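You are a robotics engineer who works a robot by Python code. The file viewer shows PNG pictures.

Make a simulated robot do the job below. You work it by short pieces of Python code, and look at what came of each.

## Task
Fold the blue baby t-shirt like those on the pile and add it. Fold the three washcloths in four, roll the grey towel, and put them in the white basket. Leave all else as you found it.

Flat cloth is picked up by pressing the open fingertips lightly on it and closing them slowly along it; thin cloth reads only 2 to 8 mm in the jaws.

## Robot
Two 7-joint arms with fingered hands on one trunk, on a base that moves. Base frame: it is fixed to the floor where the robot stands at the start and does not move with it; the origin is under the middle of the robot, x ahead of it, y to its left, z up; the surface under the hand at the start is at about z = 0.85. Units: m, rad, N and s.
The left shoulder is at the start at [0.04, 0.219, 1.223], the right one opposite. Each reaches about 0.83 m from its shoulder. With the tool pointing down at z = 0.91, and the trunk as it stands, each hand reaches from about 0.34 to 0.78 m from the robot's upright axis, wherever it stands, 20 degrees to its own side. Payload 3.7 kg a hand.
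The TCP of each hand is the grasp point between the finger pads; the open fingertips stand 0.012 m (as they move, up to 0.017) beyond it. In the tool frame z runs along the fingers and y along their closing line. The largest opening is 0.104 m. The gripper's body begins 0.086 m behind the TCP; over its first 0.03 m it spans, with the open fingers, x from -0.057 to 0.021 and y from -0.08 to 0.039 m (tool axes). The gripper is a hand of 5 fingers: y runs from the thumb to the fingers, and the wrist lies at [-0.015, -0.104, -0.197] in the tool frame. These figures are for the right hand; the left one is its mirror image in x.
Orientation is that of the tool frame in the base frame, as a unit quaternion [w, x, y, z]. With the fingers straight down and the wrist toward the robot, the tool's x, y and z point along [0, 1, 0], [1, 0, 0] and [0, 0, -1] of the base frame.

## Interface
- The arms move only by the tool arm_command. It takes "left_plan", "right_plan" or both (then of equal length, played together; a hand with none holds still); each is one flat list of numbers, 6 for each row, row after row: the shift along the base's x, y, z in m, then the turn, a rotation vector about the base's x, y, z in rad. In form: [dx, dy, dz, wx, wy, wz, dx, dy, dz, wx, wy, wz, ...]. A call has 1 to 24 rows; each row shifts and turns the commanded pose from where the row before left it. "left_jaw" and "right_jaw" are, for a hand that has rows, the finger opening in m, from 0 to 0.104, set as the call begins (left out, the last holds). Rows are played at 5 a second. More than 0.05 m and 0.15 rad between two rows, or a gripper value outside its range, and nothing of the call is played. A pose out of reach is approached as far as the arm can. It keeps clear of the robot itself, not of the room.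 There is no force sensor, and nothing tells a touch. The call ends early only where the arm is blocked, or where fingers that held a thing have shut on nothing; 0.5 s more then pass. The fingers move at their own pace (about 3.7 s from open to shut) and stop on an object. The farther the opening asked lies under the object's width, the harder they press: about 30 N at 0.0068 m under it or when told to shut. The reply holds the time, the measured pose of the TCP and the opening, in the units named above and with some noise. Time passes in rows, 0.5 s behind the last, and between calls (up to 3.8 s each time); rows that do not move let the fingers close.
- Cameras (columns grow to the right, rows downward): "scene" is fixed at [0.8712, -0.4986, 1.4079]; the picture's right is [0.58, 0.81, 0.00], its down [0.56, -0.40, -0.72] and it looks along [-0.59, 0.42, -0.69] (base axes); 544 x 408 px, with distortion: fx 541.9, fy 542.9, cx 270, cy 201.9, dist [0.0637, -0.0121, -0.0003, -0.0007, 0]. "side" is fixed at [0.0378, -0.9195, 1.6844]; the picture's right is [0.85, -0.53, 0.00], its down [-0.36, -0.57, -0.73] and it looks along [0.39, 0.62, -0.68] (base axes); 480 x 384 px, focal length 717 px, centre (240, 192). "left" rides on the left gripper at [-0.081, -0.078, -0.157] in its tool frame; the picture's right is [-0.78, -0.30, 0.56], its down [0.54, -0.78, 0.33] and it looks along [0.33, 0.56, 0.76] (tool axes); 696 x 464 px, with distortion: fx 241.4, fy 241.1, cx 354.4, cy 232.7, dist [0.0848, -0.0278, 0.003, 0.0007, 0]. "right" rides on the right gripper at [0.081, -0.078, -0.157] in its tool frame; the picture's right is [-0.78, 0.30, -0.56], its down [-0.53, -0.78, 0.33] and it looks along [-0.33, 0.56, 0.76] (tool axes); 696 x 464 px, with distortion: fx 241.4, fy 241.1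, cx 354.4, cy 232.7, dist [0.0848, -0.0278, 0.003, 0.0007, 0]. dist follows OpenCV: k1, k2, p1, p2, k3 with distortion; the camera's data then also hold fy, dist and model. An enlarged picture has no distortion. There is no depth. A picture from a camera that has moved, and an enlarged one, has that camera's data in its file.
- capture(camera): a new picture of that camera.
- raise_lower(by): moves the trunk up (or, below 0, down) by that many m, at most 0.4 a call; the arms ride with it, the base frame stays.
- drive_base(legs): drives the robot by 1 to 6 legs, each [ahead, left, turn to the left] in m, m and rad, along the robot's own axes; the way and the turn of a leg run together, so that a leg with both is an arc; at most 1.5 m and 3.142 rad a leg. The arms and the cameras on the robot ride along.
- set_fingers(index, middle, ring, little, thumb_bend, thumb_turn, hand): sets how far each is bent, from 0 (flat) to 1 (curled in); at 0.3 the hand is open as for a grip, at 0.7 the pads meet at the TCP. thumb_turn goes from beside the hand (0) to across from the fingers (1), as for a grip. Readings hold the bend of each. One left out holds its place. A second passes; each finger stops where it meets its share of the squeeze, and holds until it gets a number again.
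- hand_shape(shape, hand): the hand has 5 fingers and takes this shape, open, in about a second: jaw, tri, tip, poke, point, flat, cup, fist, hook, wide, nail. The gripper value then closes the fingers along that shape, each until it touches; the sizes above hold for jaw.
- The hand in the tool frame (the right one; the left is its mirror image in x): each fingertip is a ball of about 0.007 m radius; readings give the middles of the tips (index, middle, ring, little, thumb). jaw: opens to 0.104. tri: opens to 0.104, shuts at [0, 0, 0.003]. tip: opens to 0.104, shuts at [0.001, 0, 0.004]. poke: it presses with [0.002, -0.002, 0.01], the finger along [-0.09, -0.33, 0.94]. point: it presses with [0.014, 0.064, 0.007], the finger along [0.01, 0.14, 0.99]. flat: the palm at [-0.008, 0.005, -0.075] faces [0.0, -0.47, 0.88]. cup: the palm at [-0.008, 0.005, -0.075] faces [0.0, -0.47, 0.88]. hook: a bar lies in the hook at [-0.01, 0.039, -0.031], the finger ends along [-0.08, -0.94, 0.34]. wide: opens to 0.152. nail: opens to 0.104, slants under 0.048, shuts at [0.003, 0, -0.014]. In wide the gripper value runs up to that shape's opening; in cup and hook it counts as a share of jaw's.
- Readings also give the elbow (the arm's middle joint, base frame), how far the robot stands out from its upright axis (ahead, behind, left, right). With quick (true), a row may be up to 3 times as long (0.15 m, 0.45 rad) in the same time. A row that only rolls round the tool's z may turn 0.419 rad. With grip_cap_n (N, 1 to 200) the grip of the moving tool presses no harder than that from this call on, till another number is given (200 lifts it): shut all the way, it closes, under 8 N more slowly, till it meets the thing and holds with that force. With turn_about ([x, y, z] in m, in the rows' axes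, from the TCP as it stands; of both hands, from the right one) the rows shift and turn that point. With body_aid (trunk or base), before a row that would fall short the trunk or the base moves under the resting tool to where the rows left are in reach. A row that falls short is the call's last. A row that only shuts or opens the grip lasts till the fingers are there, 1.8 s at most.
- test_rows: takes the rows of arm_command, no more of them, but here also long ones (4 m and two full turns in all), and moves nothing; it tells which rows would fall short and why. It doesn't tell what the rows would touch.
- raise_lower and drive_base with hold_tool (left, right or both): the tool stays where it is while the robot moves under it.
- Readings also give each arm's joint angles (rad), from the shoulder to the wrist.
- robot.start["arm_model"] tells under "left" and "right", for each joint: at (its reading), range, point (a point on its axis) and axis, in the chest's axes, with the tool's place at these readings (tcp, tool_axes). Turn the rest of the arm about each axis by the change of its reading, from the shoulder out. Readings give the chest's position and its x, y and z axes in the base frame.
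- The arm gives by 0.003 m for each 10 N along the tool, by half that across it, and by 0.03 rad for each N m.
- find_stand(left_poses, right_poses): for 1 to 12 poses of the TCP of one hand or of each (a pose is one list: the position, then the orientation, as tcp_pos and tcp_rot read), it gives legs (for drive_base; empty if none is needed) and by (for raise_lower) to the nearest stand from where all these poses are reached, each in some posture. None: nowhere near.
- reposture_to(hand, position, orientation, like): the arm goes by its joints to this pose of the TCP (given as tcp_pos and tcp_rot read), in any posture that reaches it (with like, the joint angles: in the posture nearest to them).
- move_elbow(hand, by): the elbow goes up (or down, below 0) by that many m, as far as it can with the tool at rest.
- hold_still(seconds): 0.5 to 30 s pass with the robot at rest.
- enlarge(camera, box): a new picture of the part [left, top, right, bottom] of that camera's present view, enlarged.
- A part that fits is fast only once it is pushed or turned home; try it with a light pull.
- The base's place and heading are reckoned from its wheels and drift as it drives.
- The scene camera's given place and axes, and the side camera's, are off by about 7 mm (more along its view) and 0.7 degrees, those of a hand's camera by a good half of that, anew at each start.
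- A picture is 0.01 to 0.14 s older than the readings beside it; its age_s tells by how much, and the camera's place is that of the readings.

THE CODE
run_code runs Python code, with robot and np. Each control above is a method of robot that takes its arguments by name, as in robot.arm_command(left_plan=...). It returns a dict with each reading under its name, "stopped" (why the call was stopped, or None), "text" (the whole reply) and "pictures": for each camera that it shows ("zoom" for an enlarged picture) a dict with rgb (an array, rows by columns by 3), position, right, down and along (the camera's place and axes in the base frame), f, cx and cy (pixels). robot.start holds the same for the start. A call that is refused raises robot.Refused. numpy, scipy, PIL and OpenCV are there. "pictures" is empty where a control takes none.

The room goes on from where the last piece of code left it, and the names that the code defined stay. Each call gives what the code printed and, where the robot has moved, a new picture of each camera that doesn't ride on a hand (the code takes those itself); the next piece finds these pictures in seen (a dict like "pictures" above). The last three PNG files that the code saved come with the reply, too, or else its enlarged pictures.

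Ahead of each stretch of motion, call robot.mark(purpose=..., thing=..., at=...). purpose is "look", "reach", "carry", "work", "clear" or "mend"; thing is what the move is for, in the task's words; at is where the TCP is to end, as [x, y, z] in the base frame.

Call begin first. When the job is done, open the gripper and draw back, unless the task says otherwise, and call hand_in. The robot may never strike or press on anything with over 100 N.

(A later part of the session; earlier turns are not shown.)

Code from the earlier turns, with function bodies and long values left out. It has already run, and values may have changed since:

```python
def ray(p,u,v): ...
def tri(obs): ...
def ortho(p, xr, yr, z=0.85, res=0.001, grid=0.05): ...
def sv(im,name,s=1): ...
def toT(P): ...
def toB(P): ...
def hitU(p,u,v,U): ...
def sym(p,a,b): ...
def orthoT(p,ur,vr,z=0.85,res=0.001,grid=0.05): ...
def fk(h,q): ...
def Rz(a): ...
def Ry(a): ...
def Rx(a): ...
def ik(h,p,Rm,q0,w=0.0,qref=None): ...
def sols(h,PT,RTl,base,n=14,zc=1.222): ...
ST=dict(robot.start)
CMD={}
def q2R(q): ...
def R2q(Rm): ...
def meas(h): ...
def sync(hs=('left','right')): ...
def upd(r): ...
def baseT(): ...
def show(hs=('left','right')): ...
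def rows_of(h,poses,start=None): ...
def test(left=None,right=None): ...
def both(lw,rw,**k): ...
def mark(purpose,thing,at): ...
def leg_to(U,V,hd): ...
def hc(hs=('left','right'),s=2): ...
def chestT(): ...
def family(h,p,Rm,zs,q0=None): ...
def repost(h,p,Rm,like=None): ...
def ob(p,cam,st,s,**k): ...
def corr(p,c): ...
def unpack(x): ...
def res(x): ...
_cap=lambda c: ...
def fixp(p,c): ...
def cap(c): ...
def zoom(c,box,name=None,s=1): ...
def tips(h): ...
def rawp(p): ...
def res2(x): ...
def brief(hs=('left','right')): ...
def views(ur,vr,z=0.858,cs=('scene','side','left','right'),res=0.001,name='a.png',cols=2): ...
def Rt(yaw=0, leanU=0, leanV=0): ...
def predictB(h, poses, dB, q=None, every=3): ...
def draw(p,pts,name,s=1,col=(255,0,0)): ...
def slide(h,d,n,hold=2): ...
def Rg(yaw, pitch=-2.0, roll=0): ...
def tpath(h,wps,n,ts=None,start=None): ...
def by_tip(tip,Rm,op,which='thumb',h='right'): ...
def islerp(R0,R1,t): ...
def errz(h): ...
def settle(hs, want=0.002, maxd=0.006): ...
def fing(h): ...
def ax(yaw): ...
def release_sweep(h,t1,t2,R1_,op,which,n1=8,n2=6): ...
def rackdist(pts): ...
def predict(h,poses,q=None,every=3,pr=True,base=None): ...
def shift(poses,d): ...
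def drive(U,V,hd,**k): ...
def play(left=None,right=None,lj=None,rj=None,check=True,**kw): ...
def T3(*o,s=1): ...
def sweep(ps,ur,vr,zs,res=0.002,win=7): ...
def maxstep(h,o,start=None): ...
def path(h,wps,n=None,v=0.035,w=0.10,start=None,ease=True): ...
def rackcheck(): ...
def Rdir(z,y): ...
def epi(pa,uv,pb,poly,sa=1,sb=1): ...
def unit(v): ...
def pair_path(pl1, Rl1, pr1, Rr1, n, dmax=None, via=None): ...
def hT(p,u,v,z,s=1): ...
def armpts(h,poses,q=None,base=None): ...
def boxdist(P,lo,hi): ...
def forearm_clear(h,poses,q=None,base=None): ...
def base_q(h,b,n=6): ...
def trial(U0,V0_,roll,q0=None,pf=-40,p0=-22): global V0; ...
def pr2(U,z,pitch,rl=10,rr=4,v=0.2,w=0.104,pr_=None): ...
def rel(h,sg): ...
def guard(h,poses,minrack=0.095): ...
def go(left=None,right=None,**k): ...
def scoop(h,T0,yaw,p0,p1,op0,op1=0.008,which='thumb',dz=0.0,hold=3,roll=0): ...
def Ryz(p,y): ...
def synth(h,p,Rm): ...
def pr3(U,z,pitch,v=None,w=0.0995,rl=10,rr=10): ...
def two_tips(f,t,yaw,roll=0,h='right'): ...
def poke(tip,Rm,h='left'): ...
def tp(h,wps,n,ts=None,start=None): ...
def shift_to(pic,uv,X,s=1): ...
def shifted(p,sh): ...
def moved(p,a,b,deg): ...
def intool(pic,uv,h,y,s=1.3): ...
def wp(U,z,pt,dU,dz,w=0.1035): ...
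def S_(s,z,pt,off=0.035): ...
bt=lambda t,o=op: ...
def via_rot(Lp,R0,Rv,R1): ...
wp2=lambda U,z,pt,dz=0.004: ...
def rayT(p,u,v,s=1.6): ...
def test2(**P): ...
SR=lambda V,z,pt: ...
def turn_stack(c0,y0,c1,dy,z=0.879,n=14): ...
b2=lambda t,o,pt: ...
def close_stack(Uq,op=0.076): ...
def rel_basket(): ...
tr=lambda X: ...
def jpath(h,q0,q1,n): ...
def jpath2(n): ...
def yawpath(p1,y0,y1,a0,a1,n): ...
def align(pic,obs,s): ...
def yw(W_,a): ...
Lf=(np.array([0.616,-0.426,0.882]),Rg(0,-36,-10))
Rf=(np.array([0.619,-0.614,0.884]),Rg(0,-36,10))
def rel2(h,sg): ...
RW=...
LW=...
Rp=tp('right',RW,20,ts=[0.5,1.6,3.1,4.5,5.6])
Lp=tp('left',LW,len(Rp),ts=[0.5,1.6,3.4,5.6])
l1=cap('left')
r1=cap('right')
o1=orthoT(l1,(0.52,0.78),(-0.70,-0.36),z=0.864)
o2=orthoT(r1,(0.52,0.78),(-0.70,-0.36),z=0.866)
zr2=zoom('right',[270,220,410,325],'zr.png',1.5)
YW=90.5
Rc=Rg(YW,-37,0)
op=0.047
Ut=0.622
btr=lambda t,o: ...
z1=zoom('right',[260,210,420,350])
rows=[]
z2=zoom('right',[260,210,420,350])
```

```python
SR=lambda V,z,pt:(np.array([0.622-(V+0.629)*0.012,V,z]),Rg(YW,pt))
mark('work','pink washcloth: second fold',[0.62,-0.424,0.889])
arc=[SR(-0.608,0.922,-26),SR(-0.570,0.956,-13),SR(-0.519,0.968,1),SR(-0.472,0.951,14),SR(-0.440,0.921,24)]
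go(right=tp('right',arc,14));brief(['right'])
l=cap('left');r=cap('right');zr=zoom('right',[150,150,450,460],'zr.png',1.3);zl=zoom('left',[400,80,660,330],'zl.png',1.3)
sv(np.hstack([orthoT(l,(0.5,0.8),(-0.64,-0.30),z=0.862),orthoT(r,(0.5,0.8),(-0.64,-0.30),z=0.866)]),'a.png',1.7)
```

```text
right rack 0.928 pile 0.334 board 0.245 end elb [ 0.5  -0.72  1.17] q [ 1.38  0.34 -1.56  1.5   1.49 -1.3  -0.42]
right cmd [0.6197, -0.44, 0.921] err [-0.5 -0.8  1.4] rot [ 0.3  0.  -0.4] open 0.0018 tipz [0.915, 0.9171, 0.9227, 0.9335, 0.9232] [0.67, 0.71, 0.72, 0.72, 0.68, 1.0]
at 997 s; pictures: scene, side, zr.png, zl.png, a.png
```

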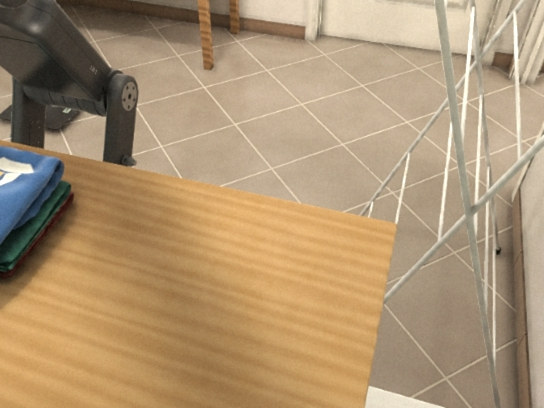

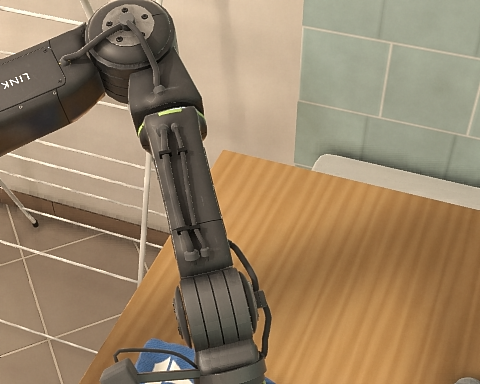

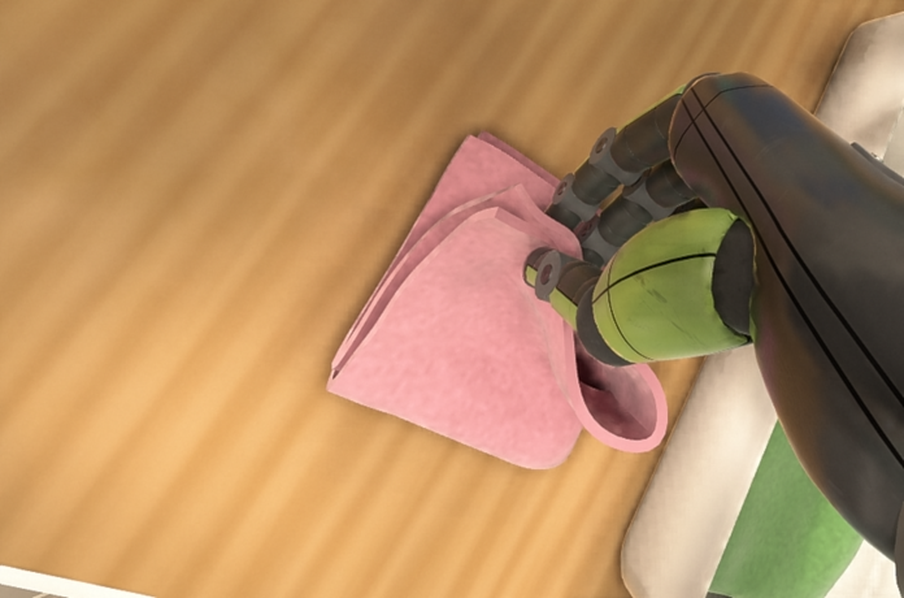

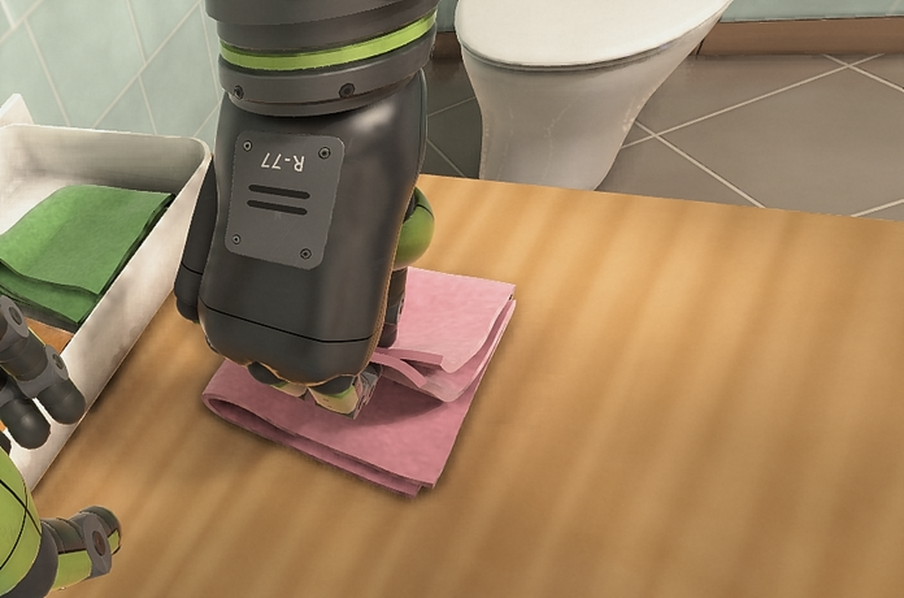

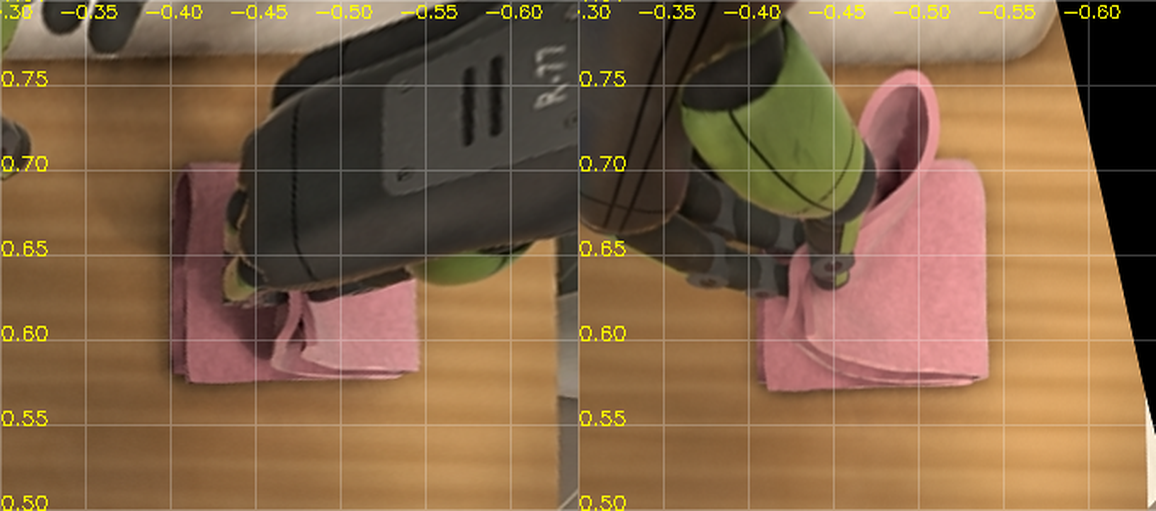

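```python
go(right=tp('right',[([0.619,-0.427,0.904],Rg(YW,29)),([0.618,-0.419,0.890],Rg(YW,33))],4));brief(['right'])
p,Rm=CMD['right']
rows=[(p+np.array(d),Rm) for d in [(0,0,0.002),(0,0.002,0.004),(0,0.004,0.006),(0,0.008,0.008),(0,0.018,0.010),(0,0.030,0.014),(0,0.040,0.022),(0,0.045,0.034)]]
mark('clear','pink washcloth',rows[-1][0])
go(right=rows,rj=0.034);brief(['right'])
l=cap('left');r=cap('right');zr=zoom('right',[180,230,460,464],'zr.png',1.3);zl=zoom('left',[420,130,620,310],'zl.png',1.3)
sv(np.hstack([orthoT(l,(0.5,0.8),(-0.64,-0.30),z=0.87),orthoT(r,(0.5,0.8),(-0.64,-0.30),z=0.875)]),'a.png',1.7)
```

```text
right rack 0.896 pile 0.271 board 0.259 end elb [ 0.51 -0.66  1.17] q [ 1.39  0.17 -1.68  1.36  1.45 -1.33 -0.37]
right cmd [0.618, -0.419, 0.89] err [-0.6 -0.5  1.8] rot [ 0.2  0.1 -0.3] open 0.0018 tipz [0.883, 0.8874, 0.892, 0.9017, 0.8933] [0.67, 0.71, 0.72, 0.72, 0.68, 1.0]
right rack 0.852 pile 0.261 board 0.261 end elb [ 0.52 -0.62  1.18] q [ 1.44  0.04 -1.64  1.27  1.49 -1.39 -0.35]
right cmd [0.618, -0.374, 0.924] err [ 0.1 -1.2  1.1] rot [ 0.2  0.1 -0.3] open 0.0336 tipz [0.9086, 0.9086, 0.9112, 0.9204, 0.9361] [0.57, 0.56, 0.57, 0.57, 0.58, 1.0]
at 1000 s; pictures: scene, side, zr.png, zl.png, a.png
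```

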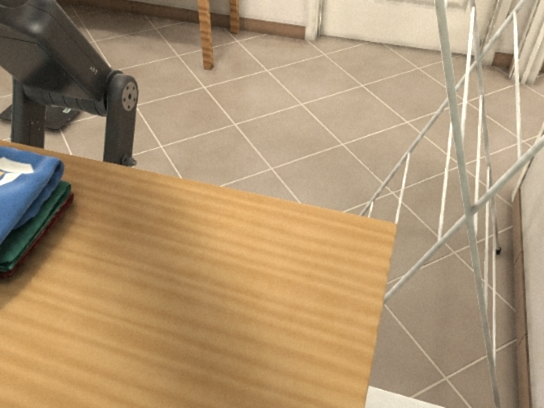

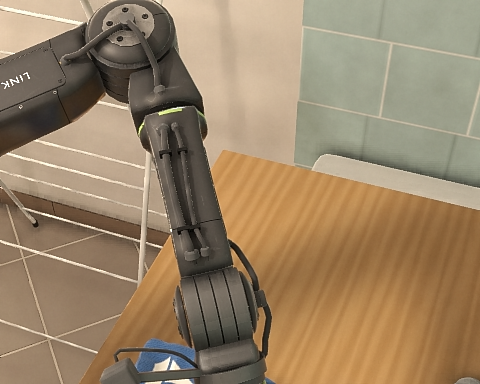

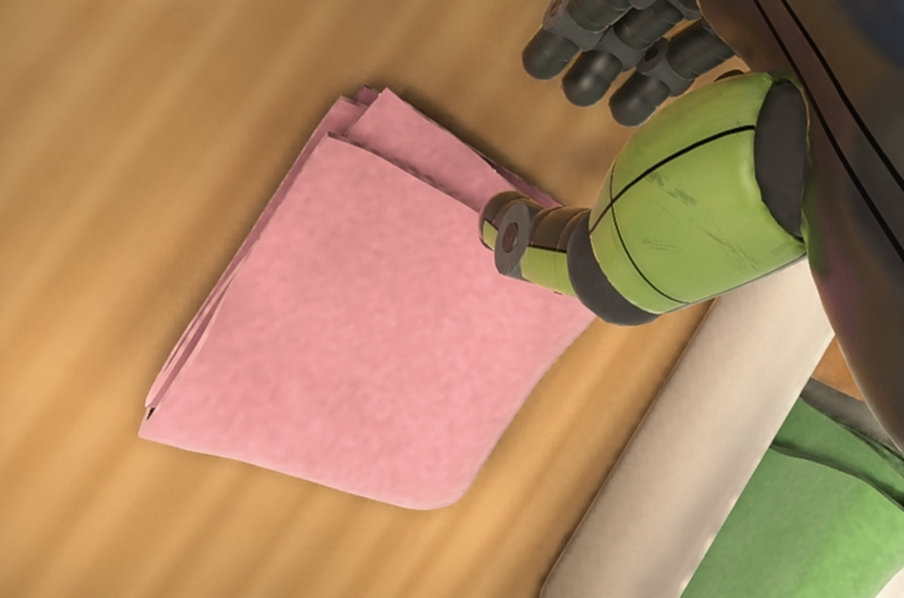

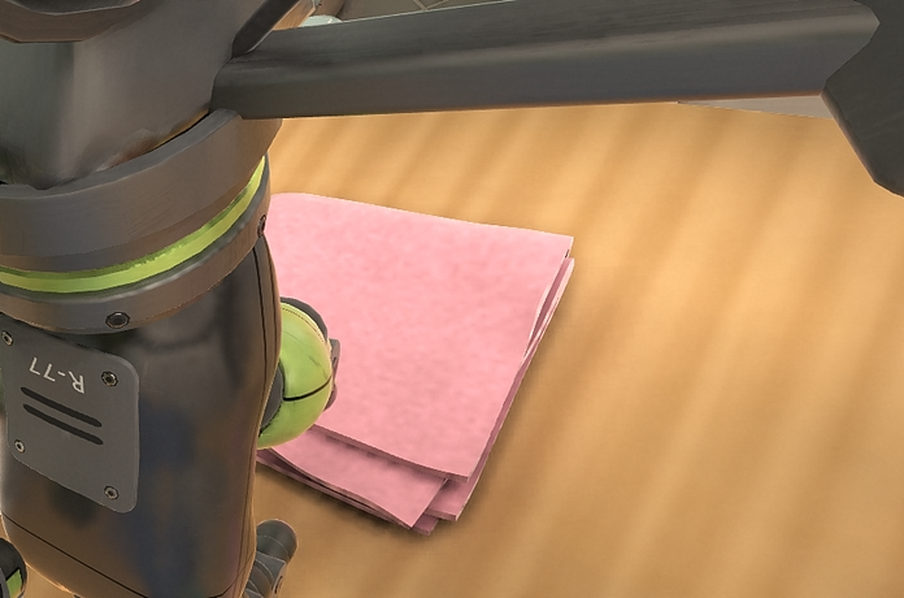

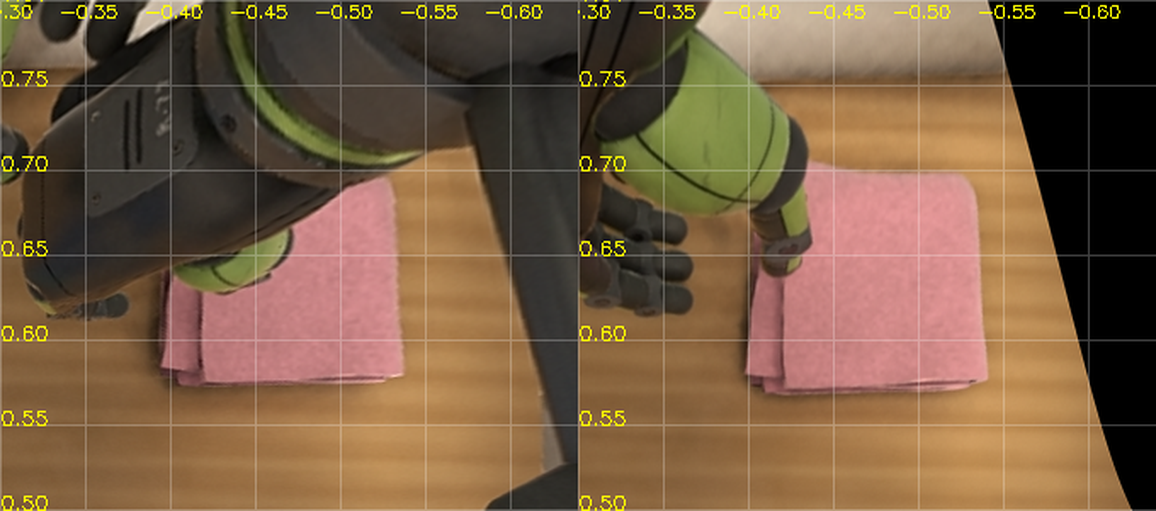

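```python
Cs=np.array([0.637,-0.472,0.0]);opL=0.058
RW=[([0.616,-0.44,0.955],Rg(91,20)),([0.615,-0.62,0.95],Rg(91,-8)),([0.61,-0.735,0.915],Rg(90,-30))]
Rp=tp('right',RW,14)
LW=[([0.652,-0.355,0.975],Rg(-55,-4,-8)),([0.640,-0.447,0.93],Rg(-84,2,0)),(Cs+[0,0,0.895],Rg(-92,2,0))]
Lp=[CMD['left']]*4+tp('left',LW,13);Rp+=[Rp[-1]]*(len(Lp)-len(Rp));print(len(Lp),len(Rp))
mark('reach','pink washcloth',Cs+[0,0,0.879])
go(left=Lp,right=Rp,lj=opL,rj=0.06)
z0=zoom('left',[300,190,580,440],'z0.png',1.0)
mark('carry','pink washcloth',[0.632,-0.599,0.879])
go(left=turn_stack(Cs,-92,[0.632,-0.599],90));brief(['left'])
l=cap('left');r=cap('right');zr=zoom('right',[200,130,420,340]);zl=zoom('left',[300,190,580,440])
sv(np.vstack([zl['rgb'],zr['rgb']]),'c.png',1.2)
sv(np.hstack([orthoT(l,(0.5,0.8),(-0.70,-0.45),z=0.862),orthoT(r,(0.5,0.8),(-0.70,-0.45),z=0.868)]),'a.png',1.7)
```

```text
21 21
left rack 0.394 pile 0.219 board 0.243 end elb [ 0.51 -0.14  1.19] q [ 1.48  0.23 -1.86  1.33  1.96 -0.75 -0.73]
right rack 0.854 pile 0.275 board 0.299 end elb [ 0.35 -0.89  1.12] q [ 0.88  1.04 -1.09  1.05  2.53 -1.49 -1.85]
left rack 0.517 pile 0.202 board 0.224 end elb [ 0.5  -0.3   1.17] q [ 1.39 -0.29 -1.88  1.2   0.83 -1.28  1.69]
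left cmd [0.632, -0.599, 0.879] err [-1.2 -0.1 -0.6] rot [ 0.1 -0.1  0. ] open 0.0591 tipz [0.8746, 0.8746, 0.8778, 0.8892, 0.8761] [0.48, 0.47, 0.48, 0.48, 0.46, 1.0]
at 1010 s; pictures: scene, side, z0.png, c.png, a.png
```

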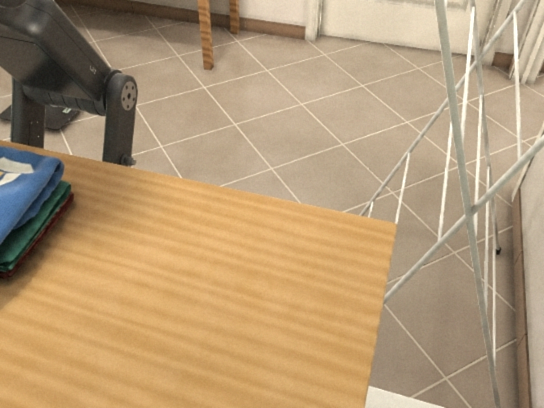

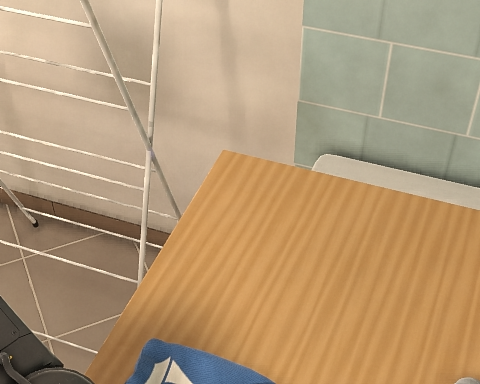

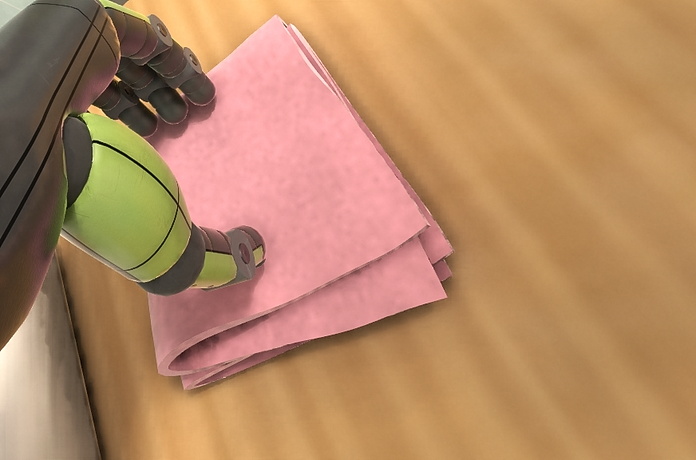

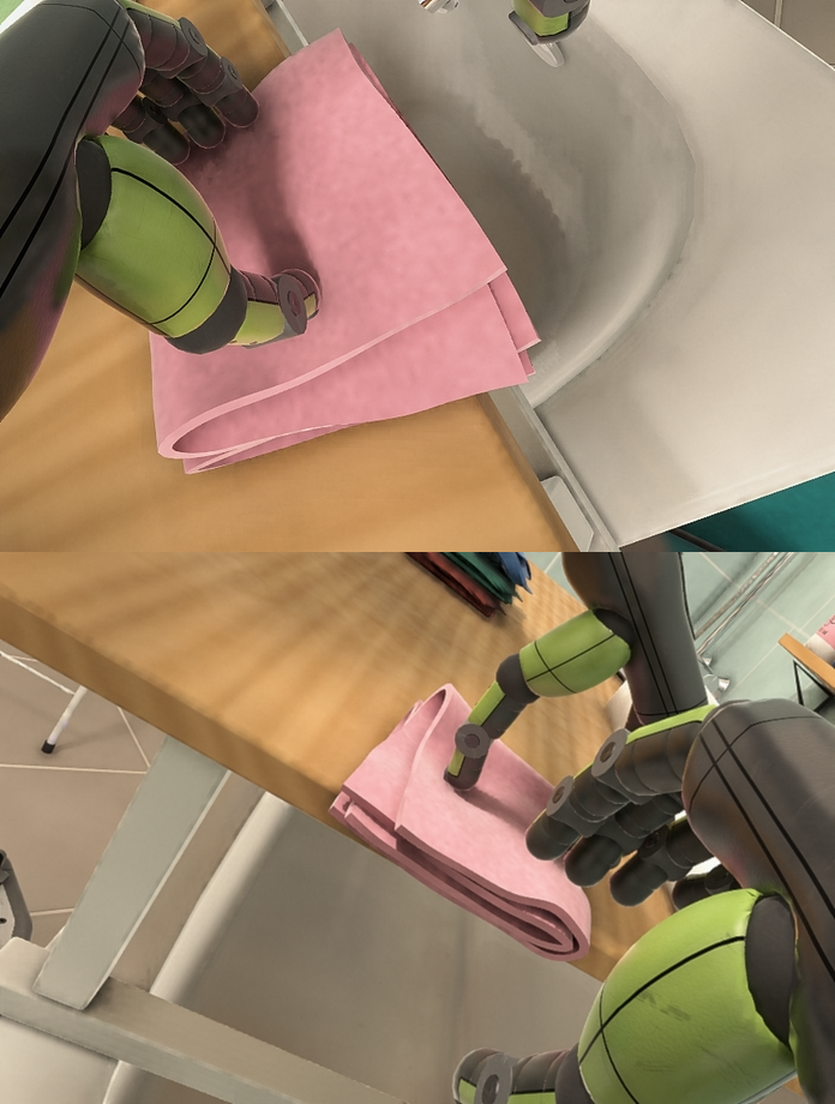

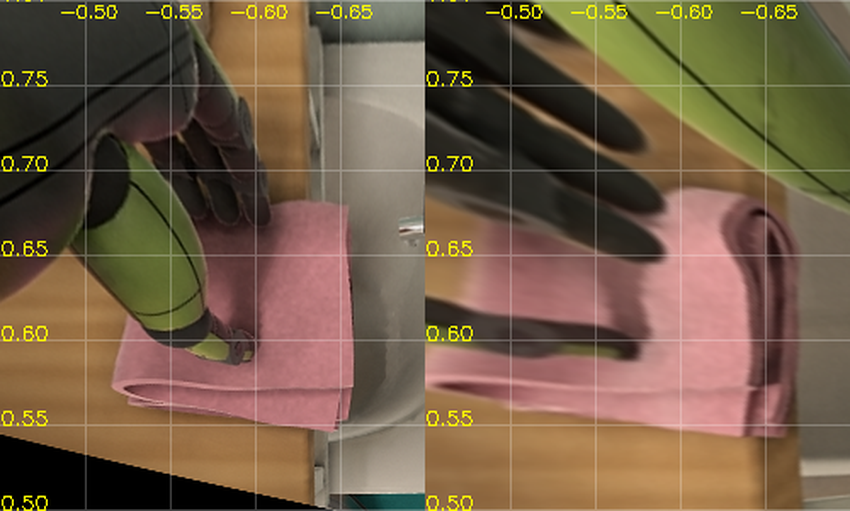

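```python
p,Rm=CMD['left'];op=0.076;Uq=0.613
Lp=tp('left',[(p+[0,0,0.02],Rm),(p+[0.01,0.08,0.07],Rg(-15,-3,-5)),([0.68,-0.36,1.02],Rg(-35,-8,-15))],12,ts=[1,2.5,5])
Rp=[CMD['right']]*5+tp('right',[b2([Uq,-0.70,0.842],0.068,-43),b2([Uq,-0.666,0.832],op,-47),b2([Uq,-0.642,0.838],op,-47)],12)
Lp+=[Lp[-1]]*(len(Rp)-len(Lp))
mark('reach','pink washcloth',[Uq,-0.63,0.885])
go(left=Lp,right=Rp,rj=op);brief();print(ST['right_joint angles'])
zr=zoom('right',[220,170,440,380],'zr.png',1.3);zl=zoom('left',[440,110,640,270],'zl.png',1.3)
```

```text
left rack 0.460 pile 0.194 board 0.229 end elb [0.44 0.   1.16] q [ 1.3   0.74 -1.32  1.79  1.28 -0.86  0.51]
right rack 0.931 pile 0.629 board 0.218 end elb [ 0.36 -0.85  1.05] q [ 0.71  0.81 -1.05  1.03  2.69 -1.39 -1.97]
left cmd [0.68, -0.36, 1.02] err [-0.7  0.8 -0.2] rot [-0.2 -0.1  0.2] open 0.0582 tipz [1.0231, 1.0183, 1.0176, 1.0249, 1.0119] [0.48, 0.47, 0.48, 0.48, 0.47, 1.0]
right cmd [0.613, -0.6132, 0.8733] err [-0.1 -0.6  1.3] rot [-0.1  0.2  0.2] open 0.0771 tipz [0.9049, 0.9047, 0.9075, 0.9188, 0.8399] [0.41, 0.41, 0.41, 0.41, 0.4, 0.99]
[0.599, 0.756, -0.777, 1.045, 2.491, -1.442, -1.861]
at 1014 s; pictures: scene, side, zr.png, zl.png
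```

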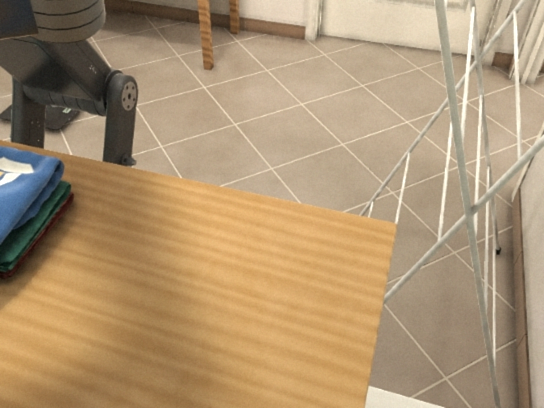

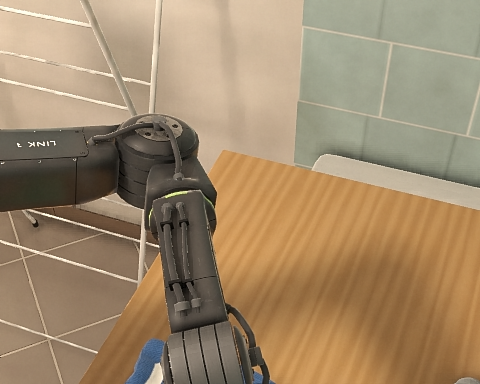

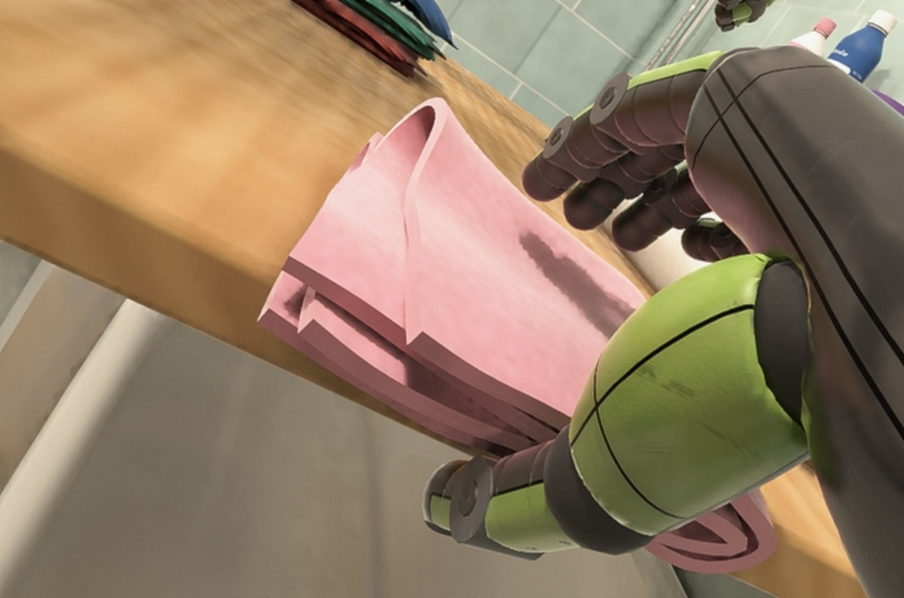

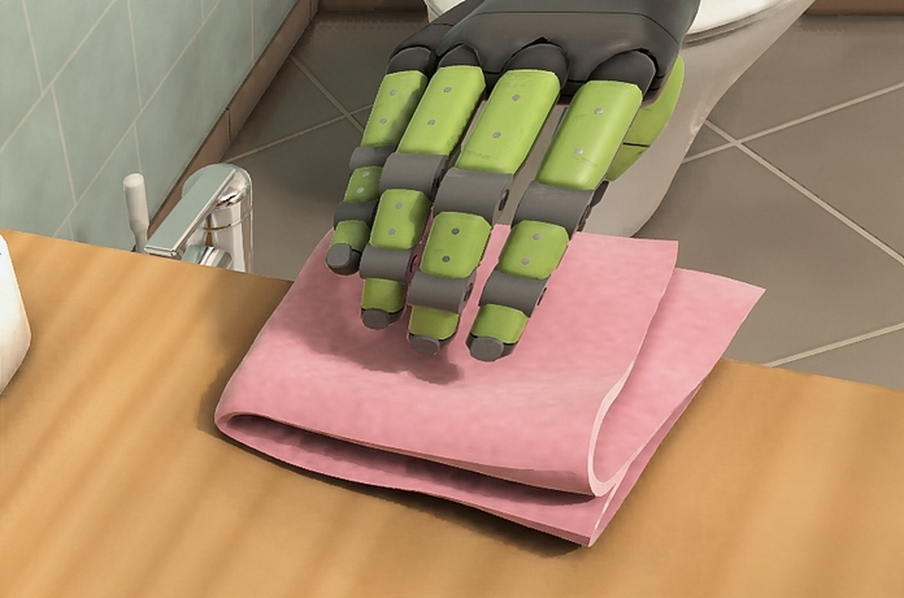

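```python
play(right=close_stack(Uq),rj=0.0);brief(['right'])
z0=zoom('right',[220,170,440,380])
mark('carry','pink washcloth',[0.84,-0.485,0.913])
go(right=tp('right',[([Uq+0.004,-0.612,0.915],Rg(86,-41,0)),([Uq+0.014,-0.59,0.945],Rg(76,-40,0))],5));brief(['right'])
zl=zoom('left',[420,70,640,270],'zl.png',1.2);zr=zoom('right',[240,200,440,400]);sv(np.vstack([z0['rgb'],zr['rgb']]),'c.png',1.2)
```

```text
right cmd [0.613, -0.6287, 0.8869] err [ 0.2 -0.5  1.8] rot [0.4 0.2 0.1] open 0.0 tipz [0.8884, 0.8881, 0.8889, 0.8989, 0.8751] [0.69, 0.69, 0.71, 0.72, 0.66, 1.0]
right rack 0.928 pile 0.603 board 0.241 end elb [ 0.32 -0.89  1.07] q [ 0.54  0.97 -0.74  1.55  2.43 -0.94 -1.53]
right cmd [0.627, -0.59, 0.945] err [-0.5 -1.1  1.4] rot [ 0.5  0.5 -0.1] open 0.0 tipz [0.9453, 0.9447, 0.9456, 0.9559, 0.9331] [0.68, 0.69, 0.71, 0.72, 0.66, 1.0]
at 1019 s; pictures: scene, side, zl.png, c.png
```

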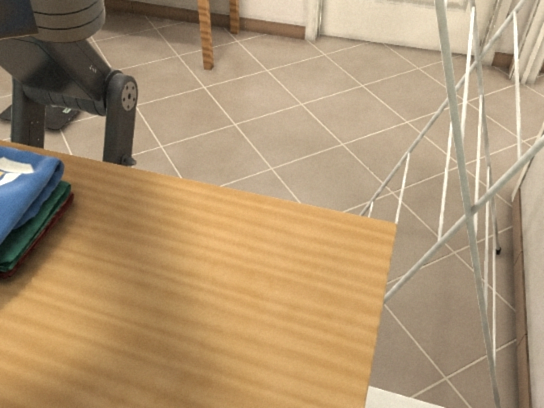

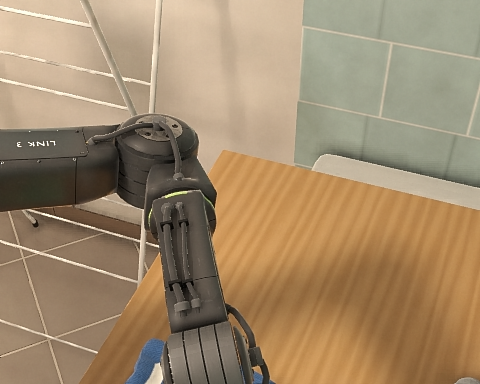

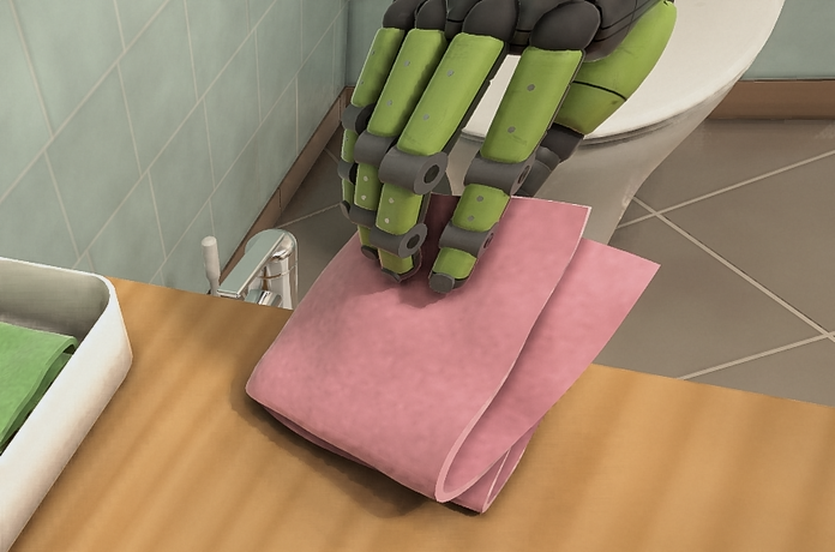

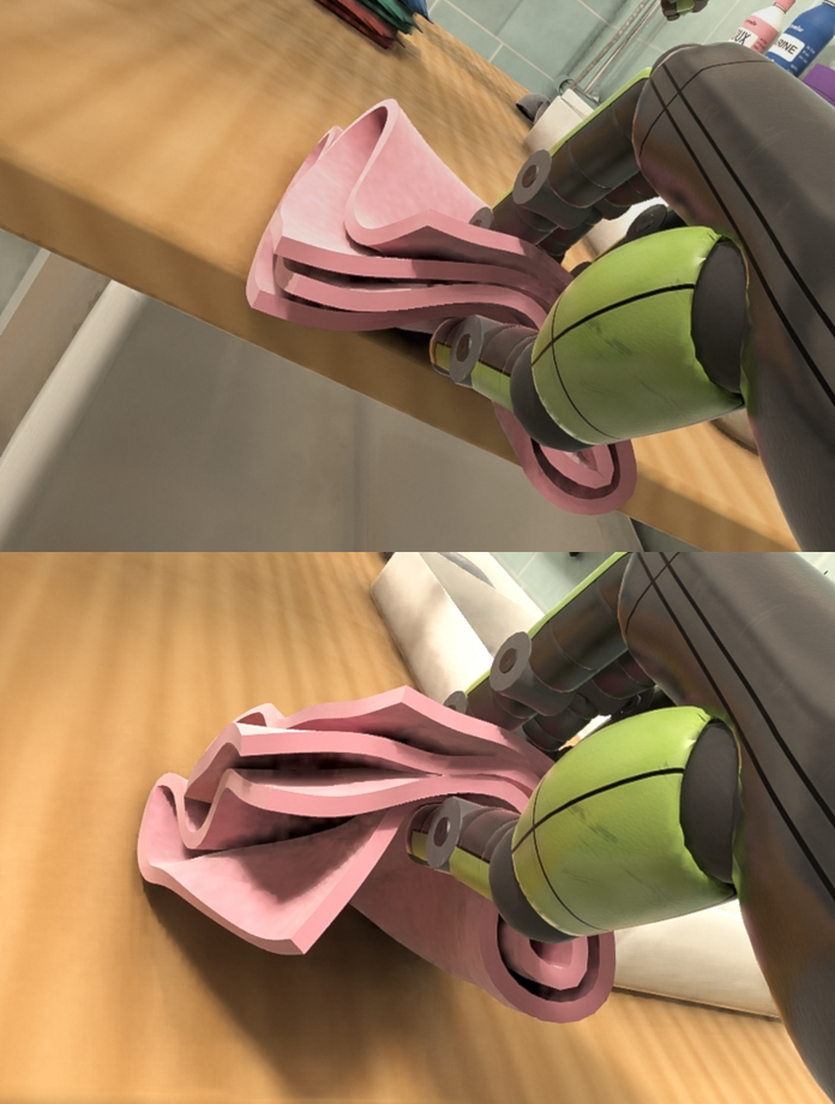

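```python
Vp=-0.484
RW=[([0.655,-0.57,1.01],Rg(58,-31,0)),([0.735,-0.525,1.065],Rg(30,-28,0)),([0.845,-0.485,1.065],Rg(5,-38,0)),([0.902,Vp+0.010,1.018],Rg(0,-43,0))]
Rp=tp('right',RW,16);Lp=tp('left',[([0.72,-0.27,1.03],Rg(-30,-14,-20))],8);Lp+=[Lp[-1]]*(len(Rp)-len(Lp))
go(left=Lp,right=Rp);brief()
l=cap('left');r=cap('right');zl=zoom('left',[320,100,470,260],'zl.png',1.4);zr=zoom('right',[210,220,450,420],'zr.png',1.4)
```

```text
left rack 0.406 pile 0.242 board 0.308 end elb [0.4  0.05 1.16] q [ 1.24  0.92 -1.25  1.66  1.58 -0.71  0.17]
right rack 0.928 pile 0.338 board 0.205 end elb [ 0.47 -0.67  1.05] q [ 0.95  0.19 -0.92  1.21 -0.33 -0.82  1.14]
left cmd [0.72, -0.27, 1.03] err [-1.  -0.2 -0.6] rot [-0.1 -0.1 -0.1] open 0.0582 tipz [1.037, 1.031, 1.0289, 1.0347, 1.0178] [0.48, 0.47, 0.48, 0.48, 0.47, 1.0]
right cmd [0.902, -0.474, 1.018] err [ 0.2 -1.3  1.3] rot [ 0.5 -0.2  0.1] open 0.0 tipz [1.0184, 1.0172, 1.0204, 1.0285, 1.0055] [0.7, 0.68, 0.71, 0.72, 0.67, 1.0]
at 1025 s; pictures: scene, side, zl.png, zr.png
```

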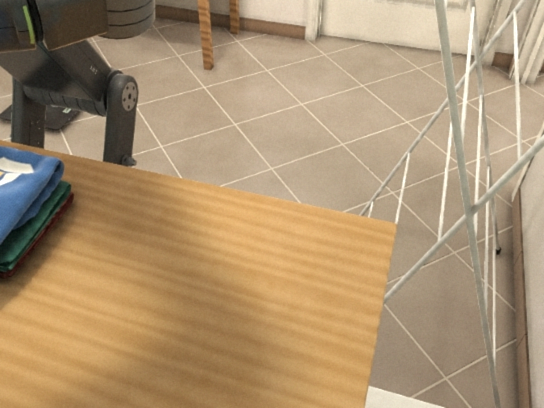

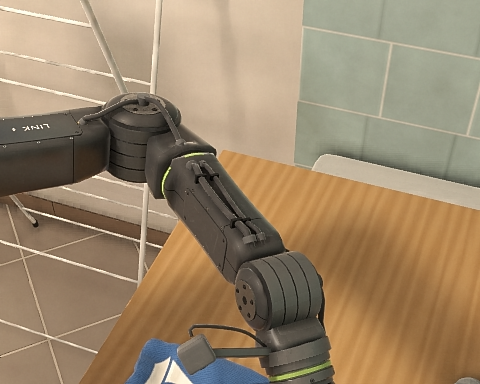

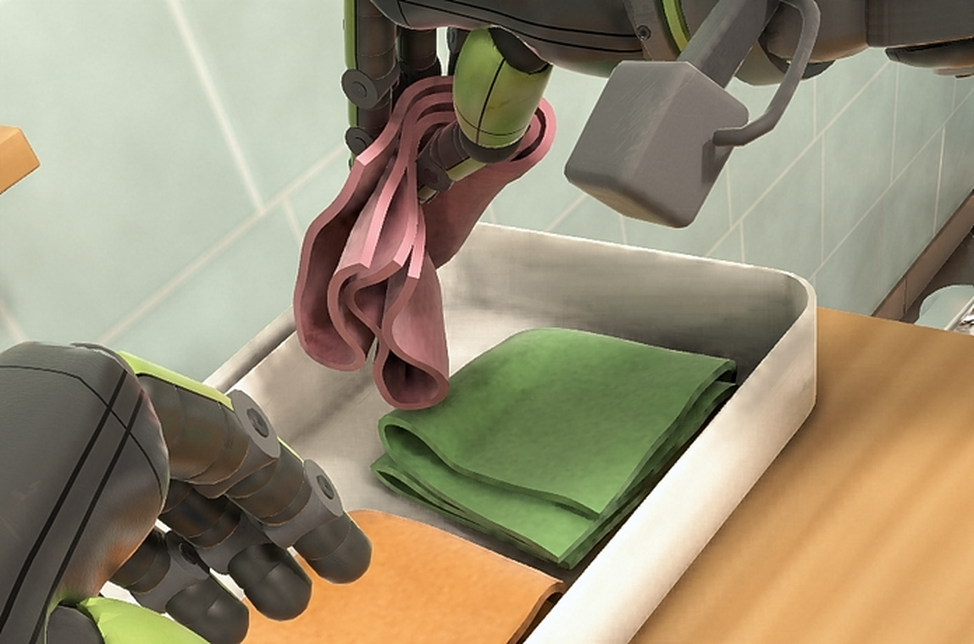

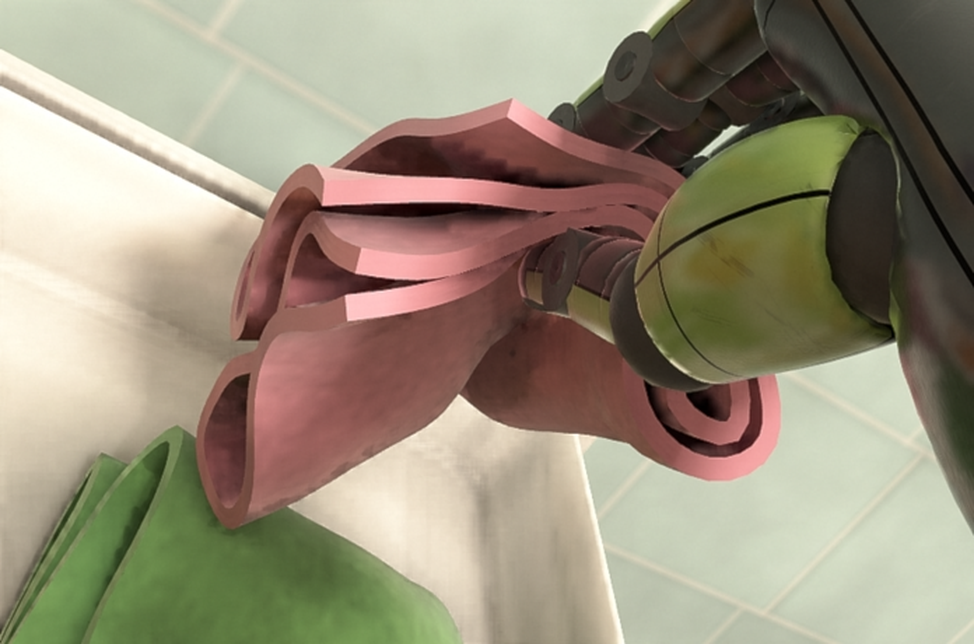

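```python
T3((zl,425,405),(zr,232,527),s=1.4);T3((zl,345,368),(zr,240,338),s=1.4);T3((zl,385,420),(zr,178,430),s=1.4)
RW=[([0.908,Vp+0.012,0.993],Rg(0,-43,0)),([0.884,Vp+0.012,0.970],Rg(0,-38,0)),([0.860,Vp+0.008,0.943],Rg(0,-30,0))]
go(right=tp('right',RW,8));brief(['right'])
zl=zoom('left',[320,130,470,270],'zl.png',1.4);zr=zoom('right',[190,200,470,420],'zr.png',1.4)
```

```text
[ 0.918 -0.463  0.883] [0.0049, 0.0049]
[ 0.944 -0.44   0.917] [0.0027, 0.0027]
[ 0.925 -0.438  0.894] [0.0003, 0.0003]
right rack 0.926 pile 0.321 board 0.202 end elb [ 0.46 -0.7   1.05] q [ 0.95  0.27 -1.08  1.28 -0.09 -0.95  1.15]
right cmd [0.86, -0.476, 0.943] err [-0.8 -1.6  1.4] rot [0.3 0.  0.3] open 0.0 tipz [0.9424, 0.9415, 0.9448, 0.9552, 0.933] [0.7, 0.69, 0.71, 0.72, 0.67, 1.0]
at 1027 s; pictures: scene, side, zl.png, zr.png
```

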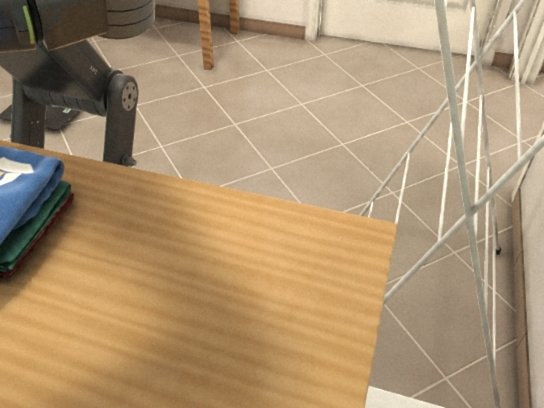

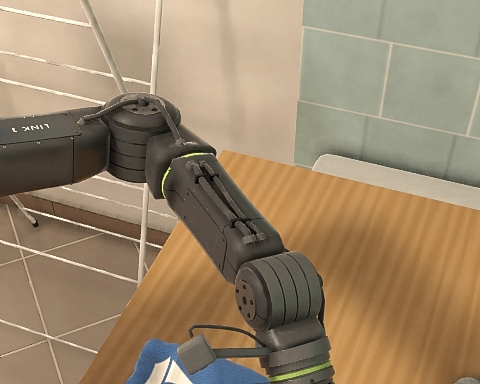

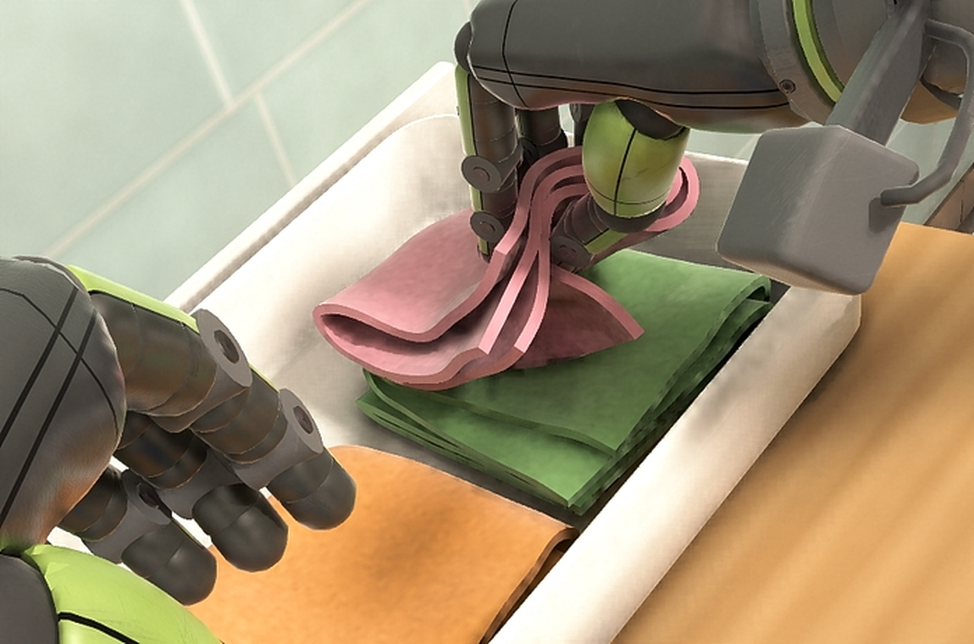

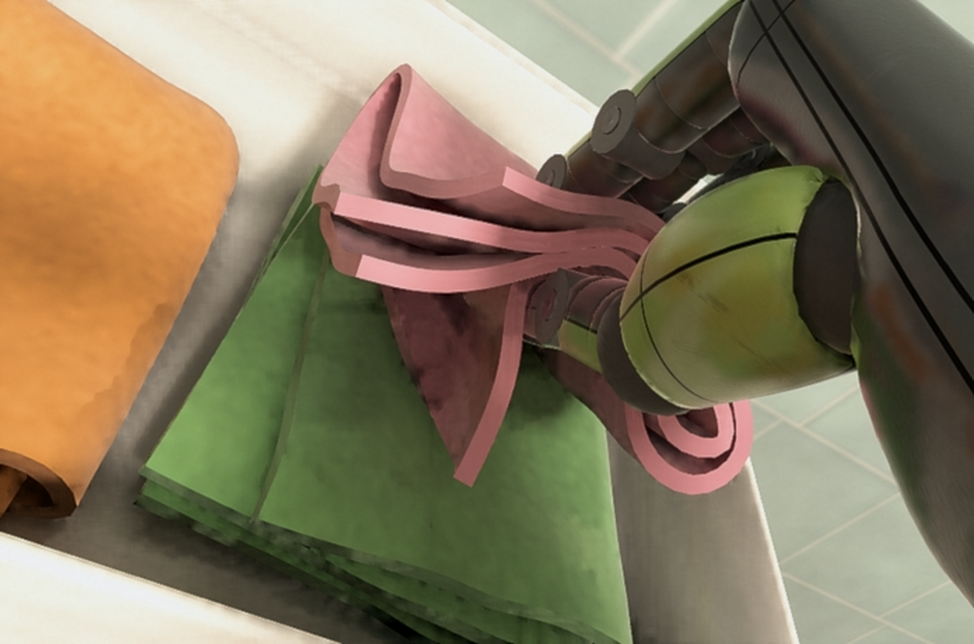

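```python
mark('mend','pink washcloth',[0.86,-0.478,0.945])
RW=[([0.885,-0.470,0.985],Rg(0,-39,0)),([0.900,-0.458,1.022],Rg(0,-44,0)),([0.908,-0.436,1.015],Rg(0,-45,0)),([0.908,-0.434,0.992],Rg(0,-45,0))]
go(right=tp('right',RW,10))
z1=zoom('left',[320,110,470,250])
RW=[([0.892,-0.452,0.977],Rg(0,-43,0)),([0.872,-0.470,0.960],Rg(0,-38,0)),([0.856,-0.481,0.944],Rg(0,-32,0))]
go(right=tp('right',RW,7));brief(['right'])
zl=zoom('left',[320,130,470,270]);sv(np.vstack([z1['rgb'],zl['rgb']]),'c.png',1.3);zr=zoom('right',[190,200,470,420],'zr.png',1.4)
```

```text
right rack 0.926 pile 0.289 board 0.204 end elb [ 0.48 -0.65  1.06] q [ 1.    0.11 -1.08  1.05 -0.46 -0.8   1.39]
right rack 0.926 pile 0.292 board 0.194 end elb [ 0.46 -0.71  1.05] q [ 0.93  0.3  -1.07  1.32 -0.14 -0.94  1.18]
right cmd [0.856, -0.481, 0.944] err [ 0.  -0.9  1. ] rot [-0.  -0.1  0.1] open 0.0 tipz [0.9421, 0.9429, 0.9451, 0.9558, 0.9333] [0.7, 0.69, 0.71, 0.72, 0.67, 1.0]
at 1031 s; pictures: scene, side, c.png, zr.png
```

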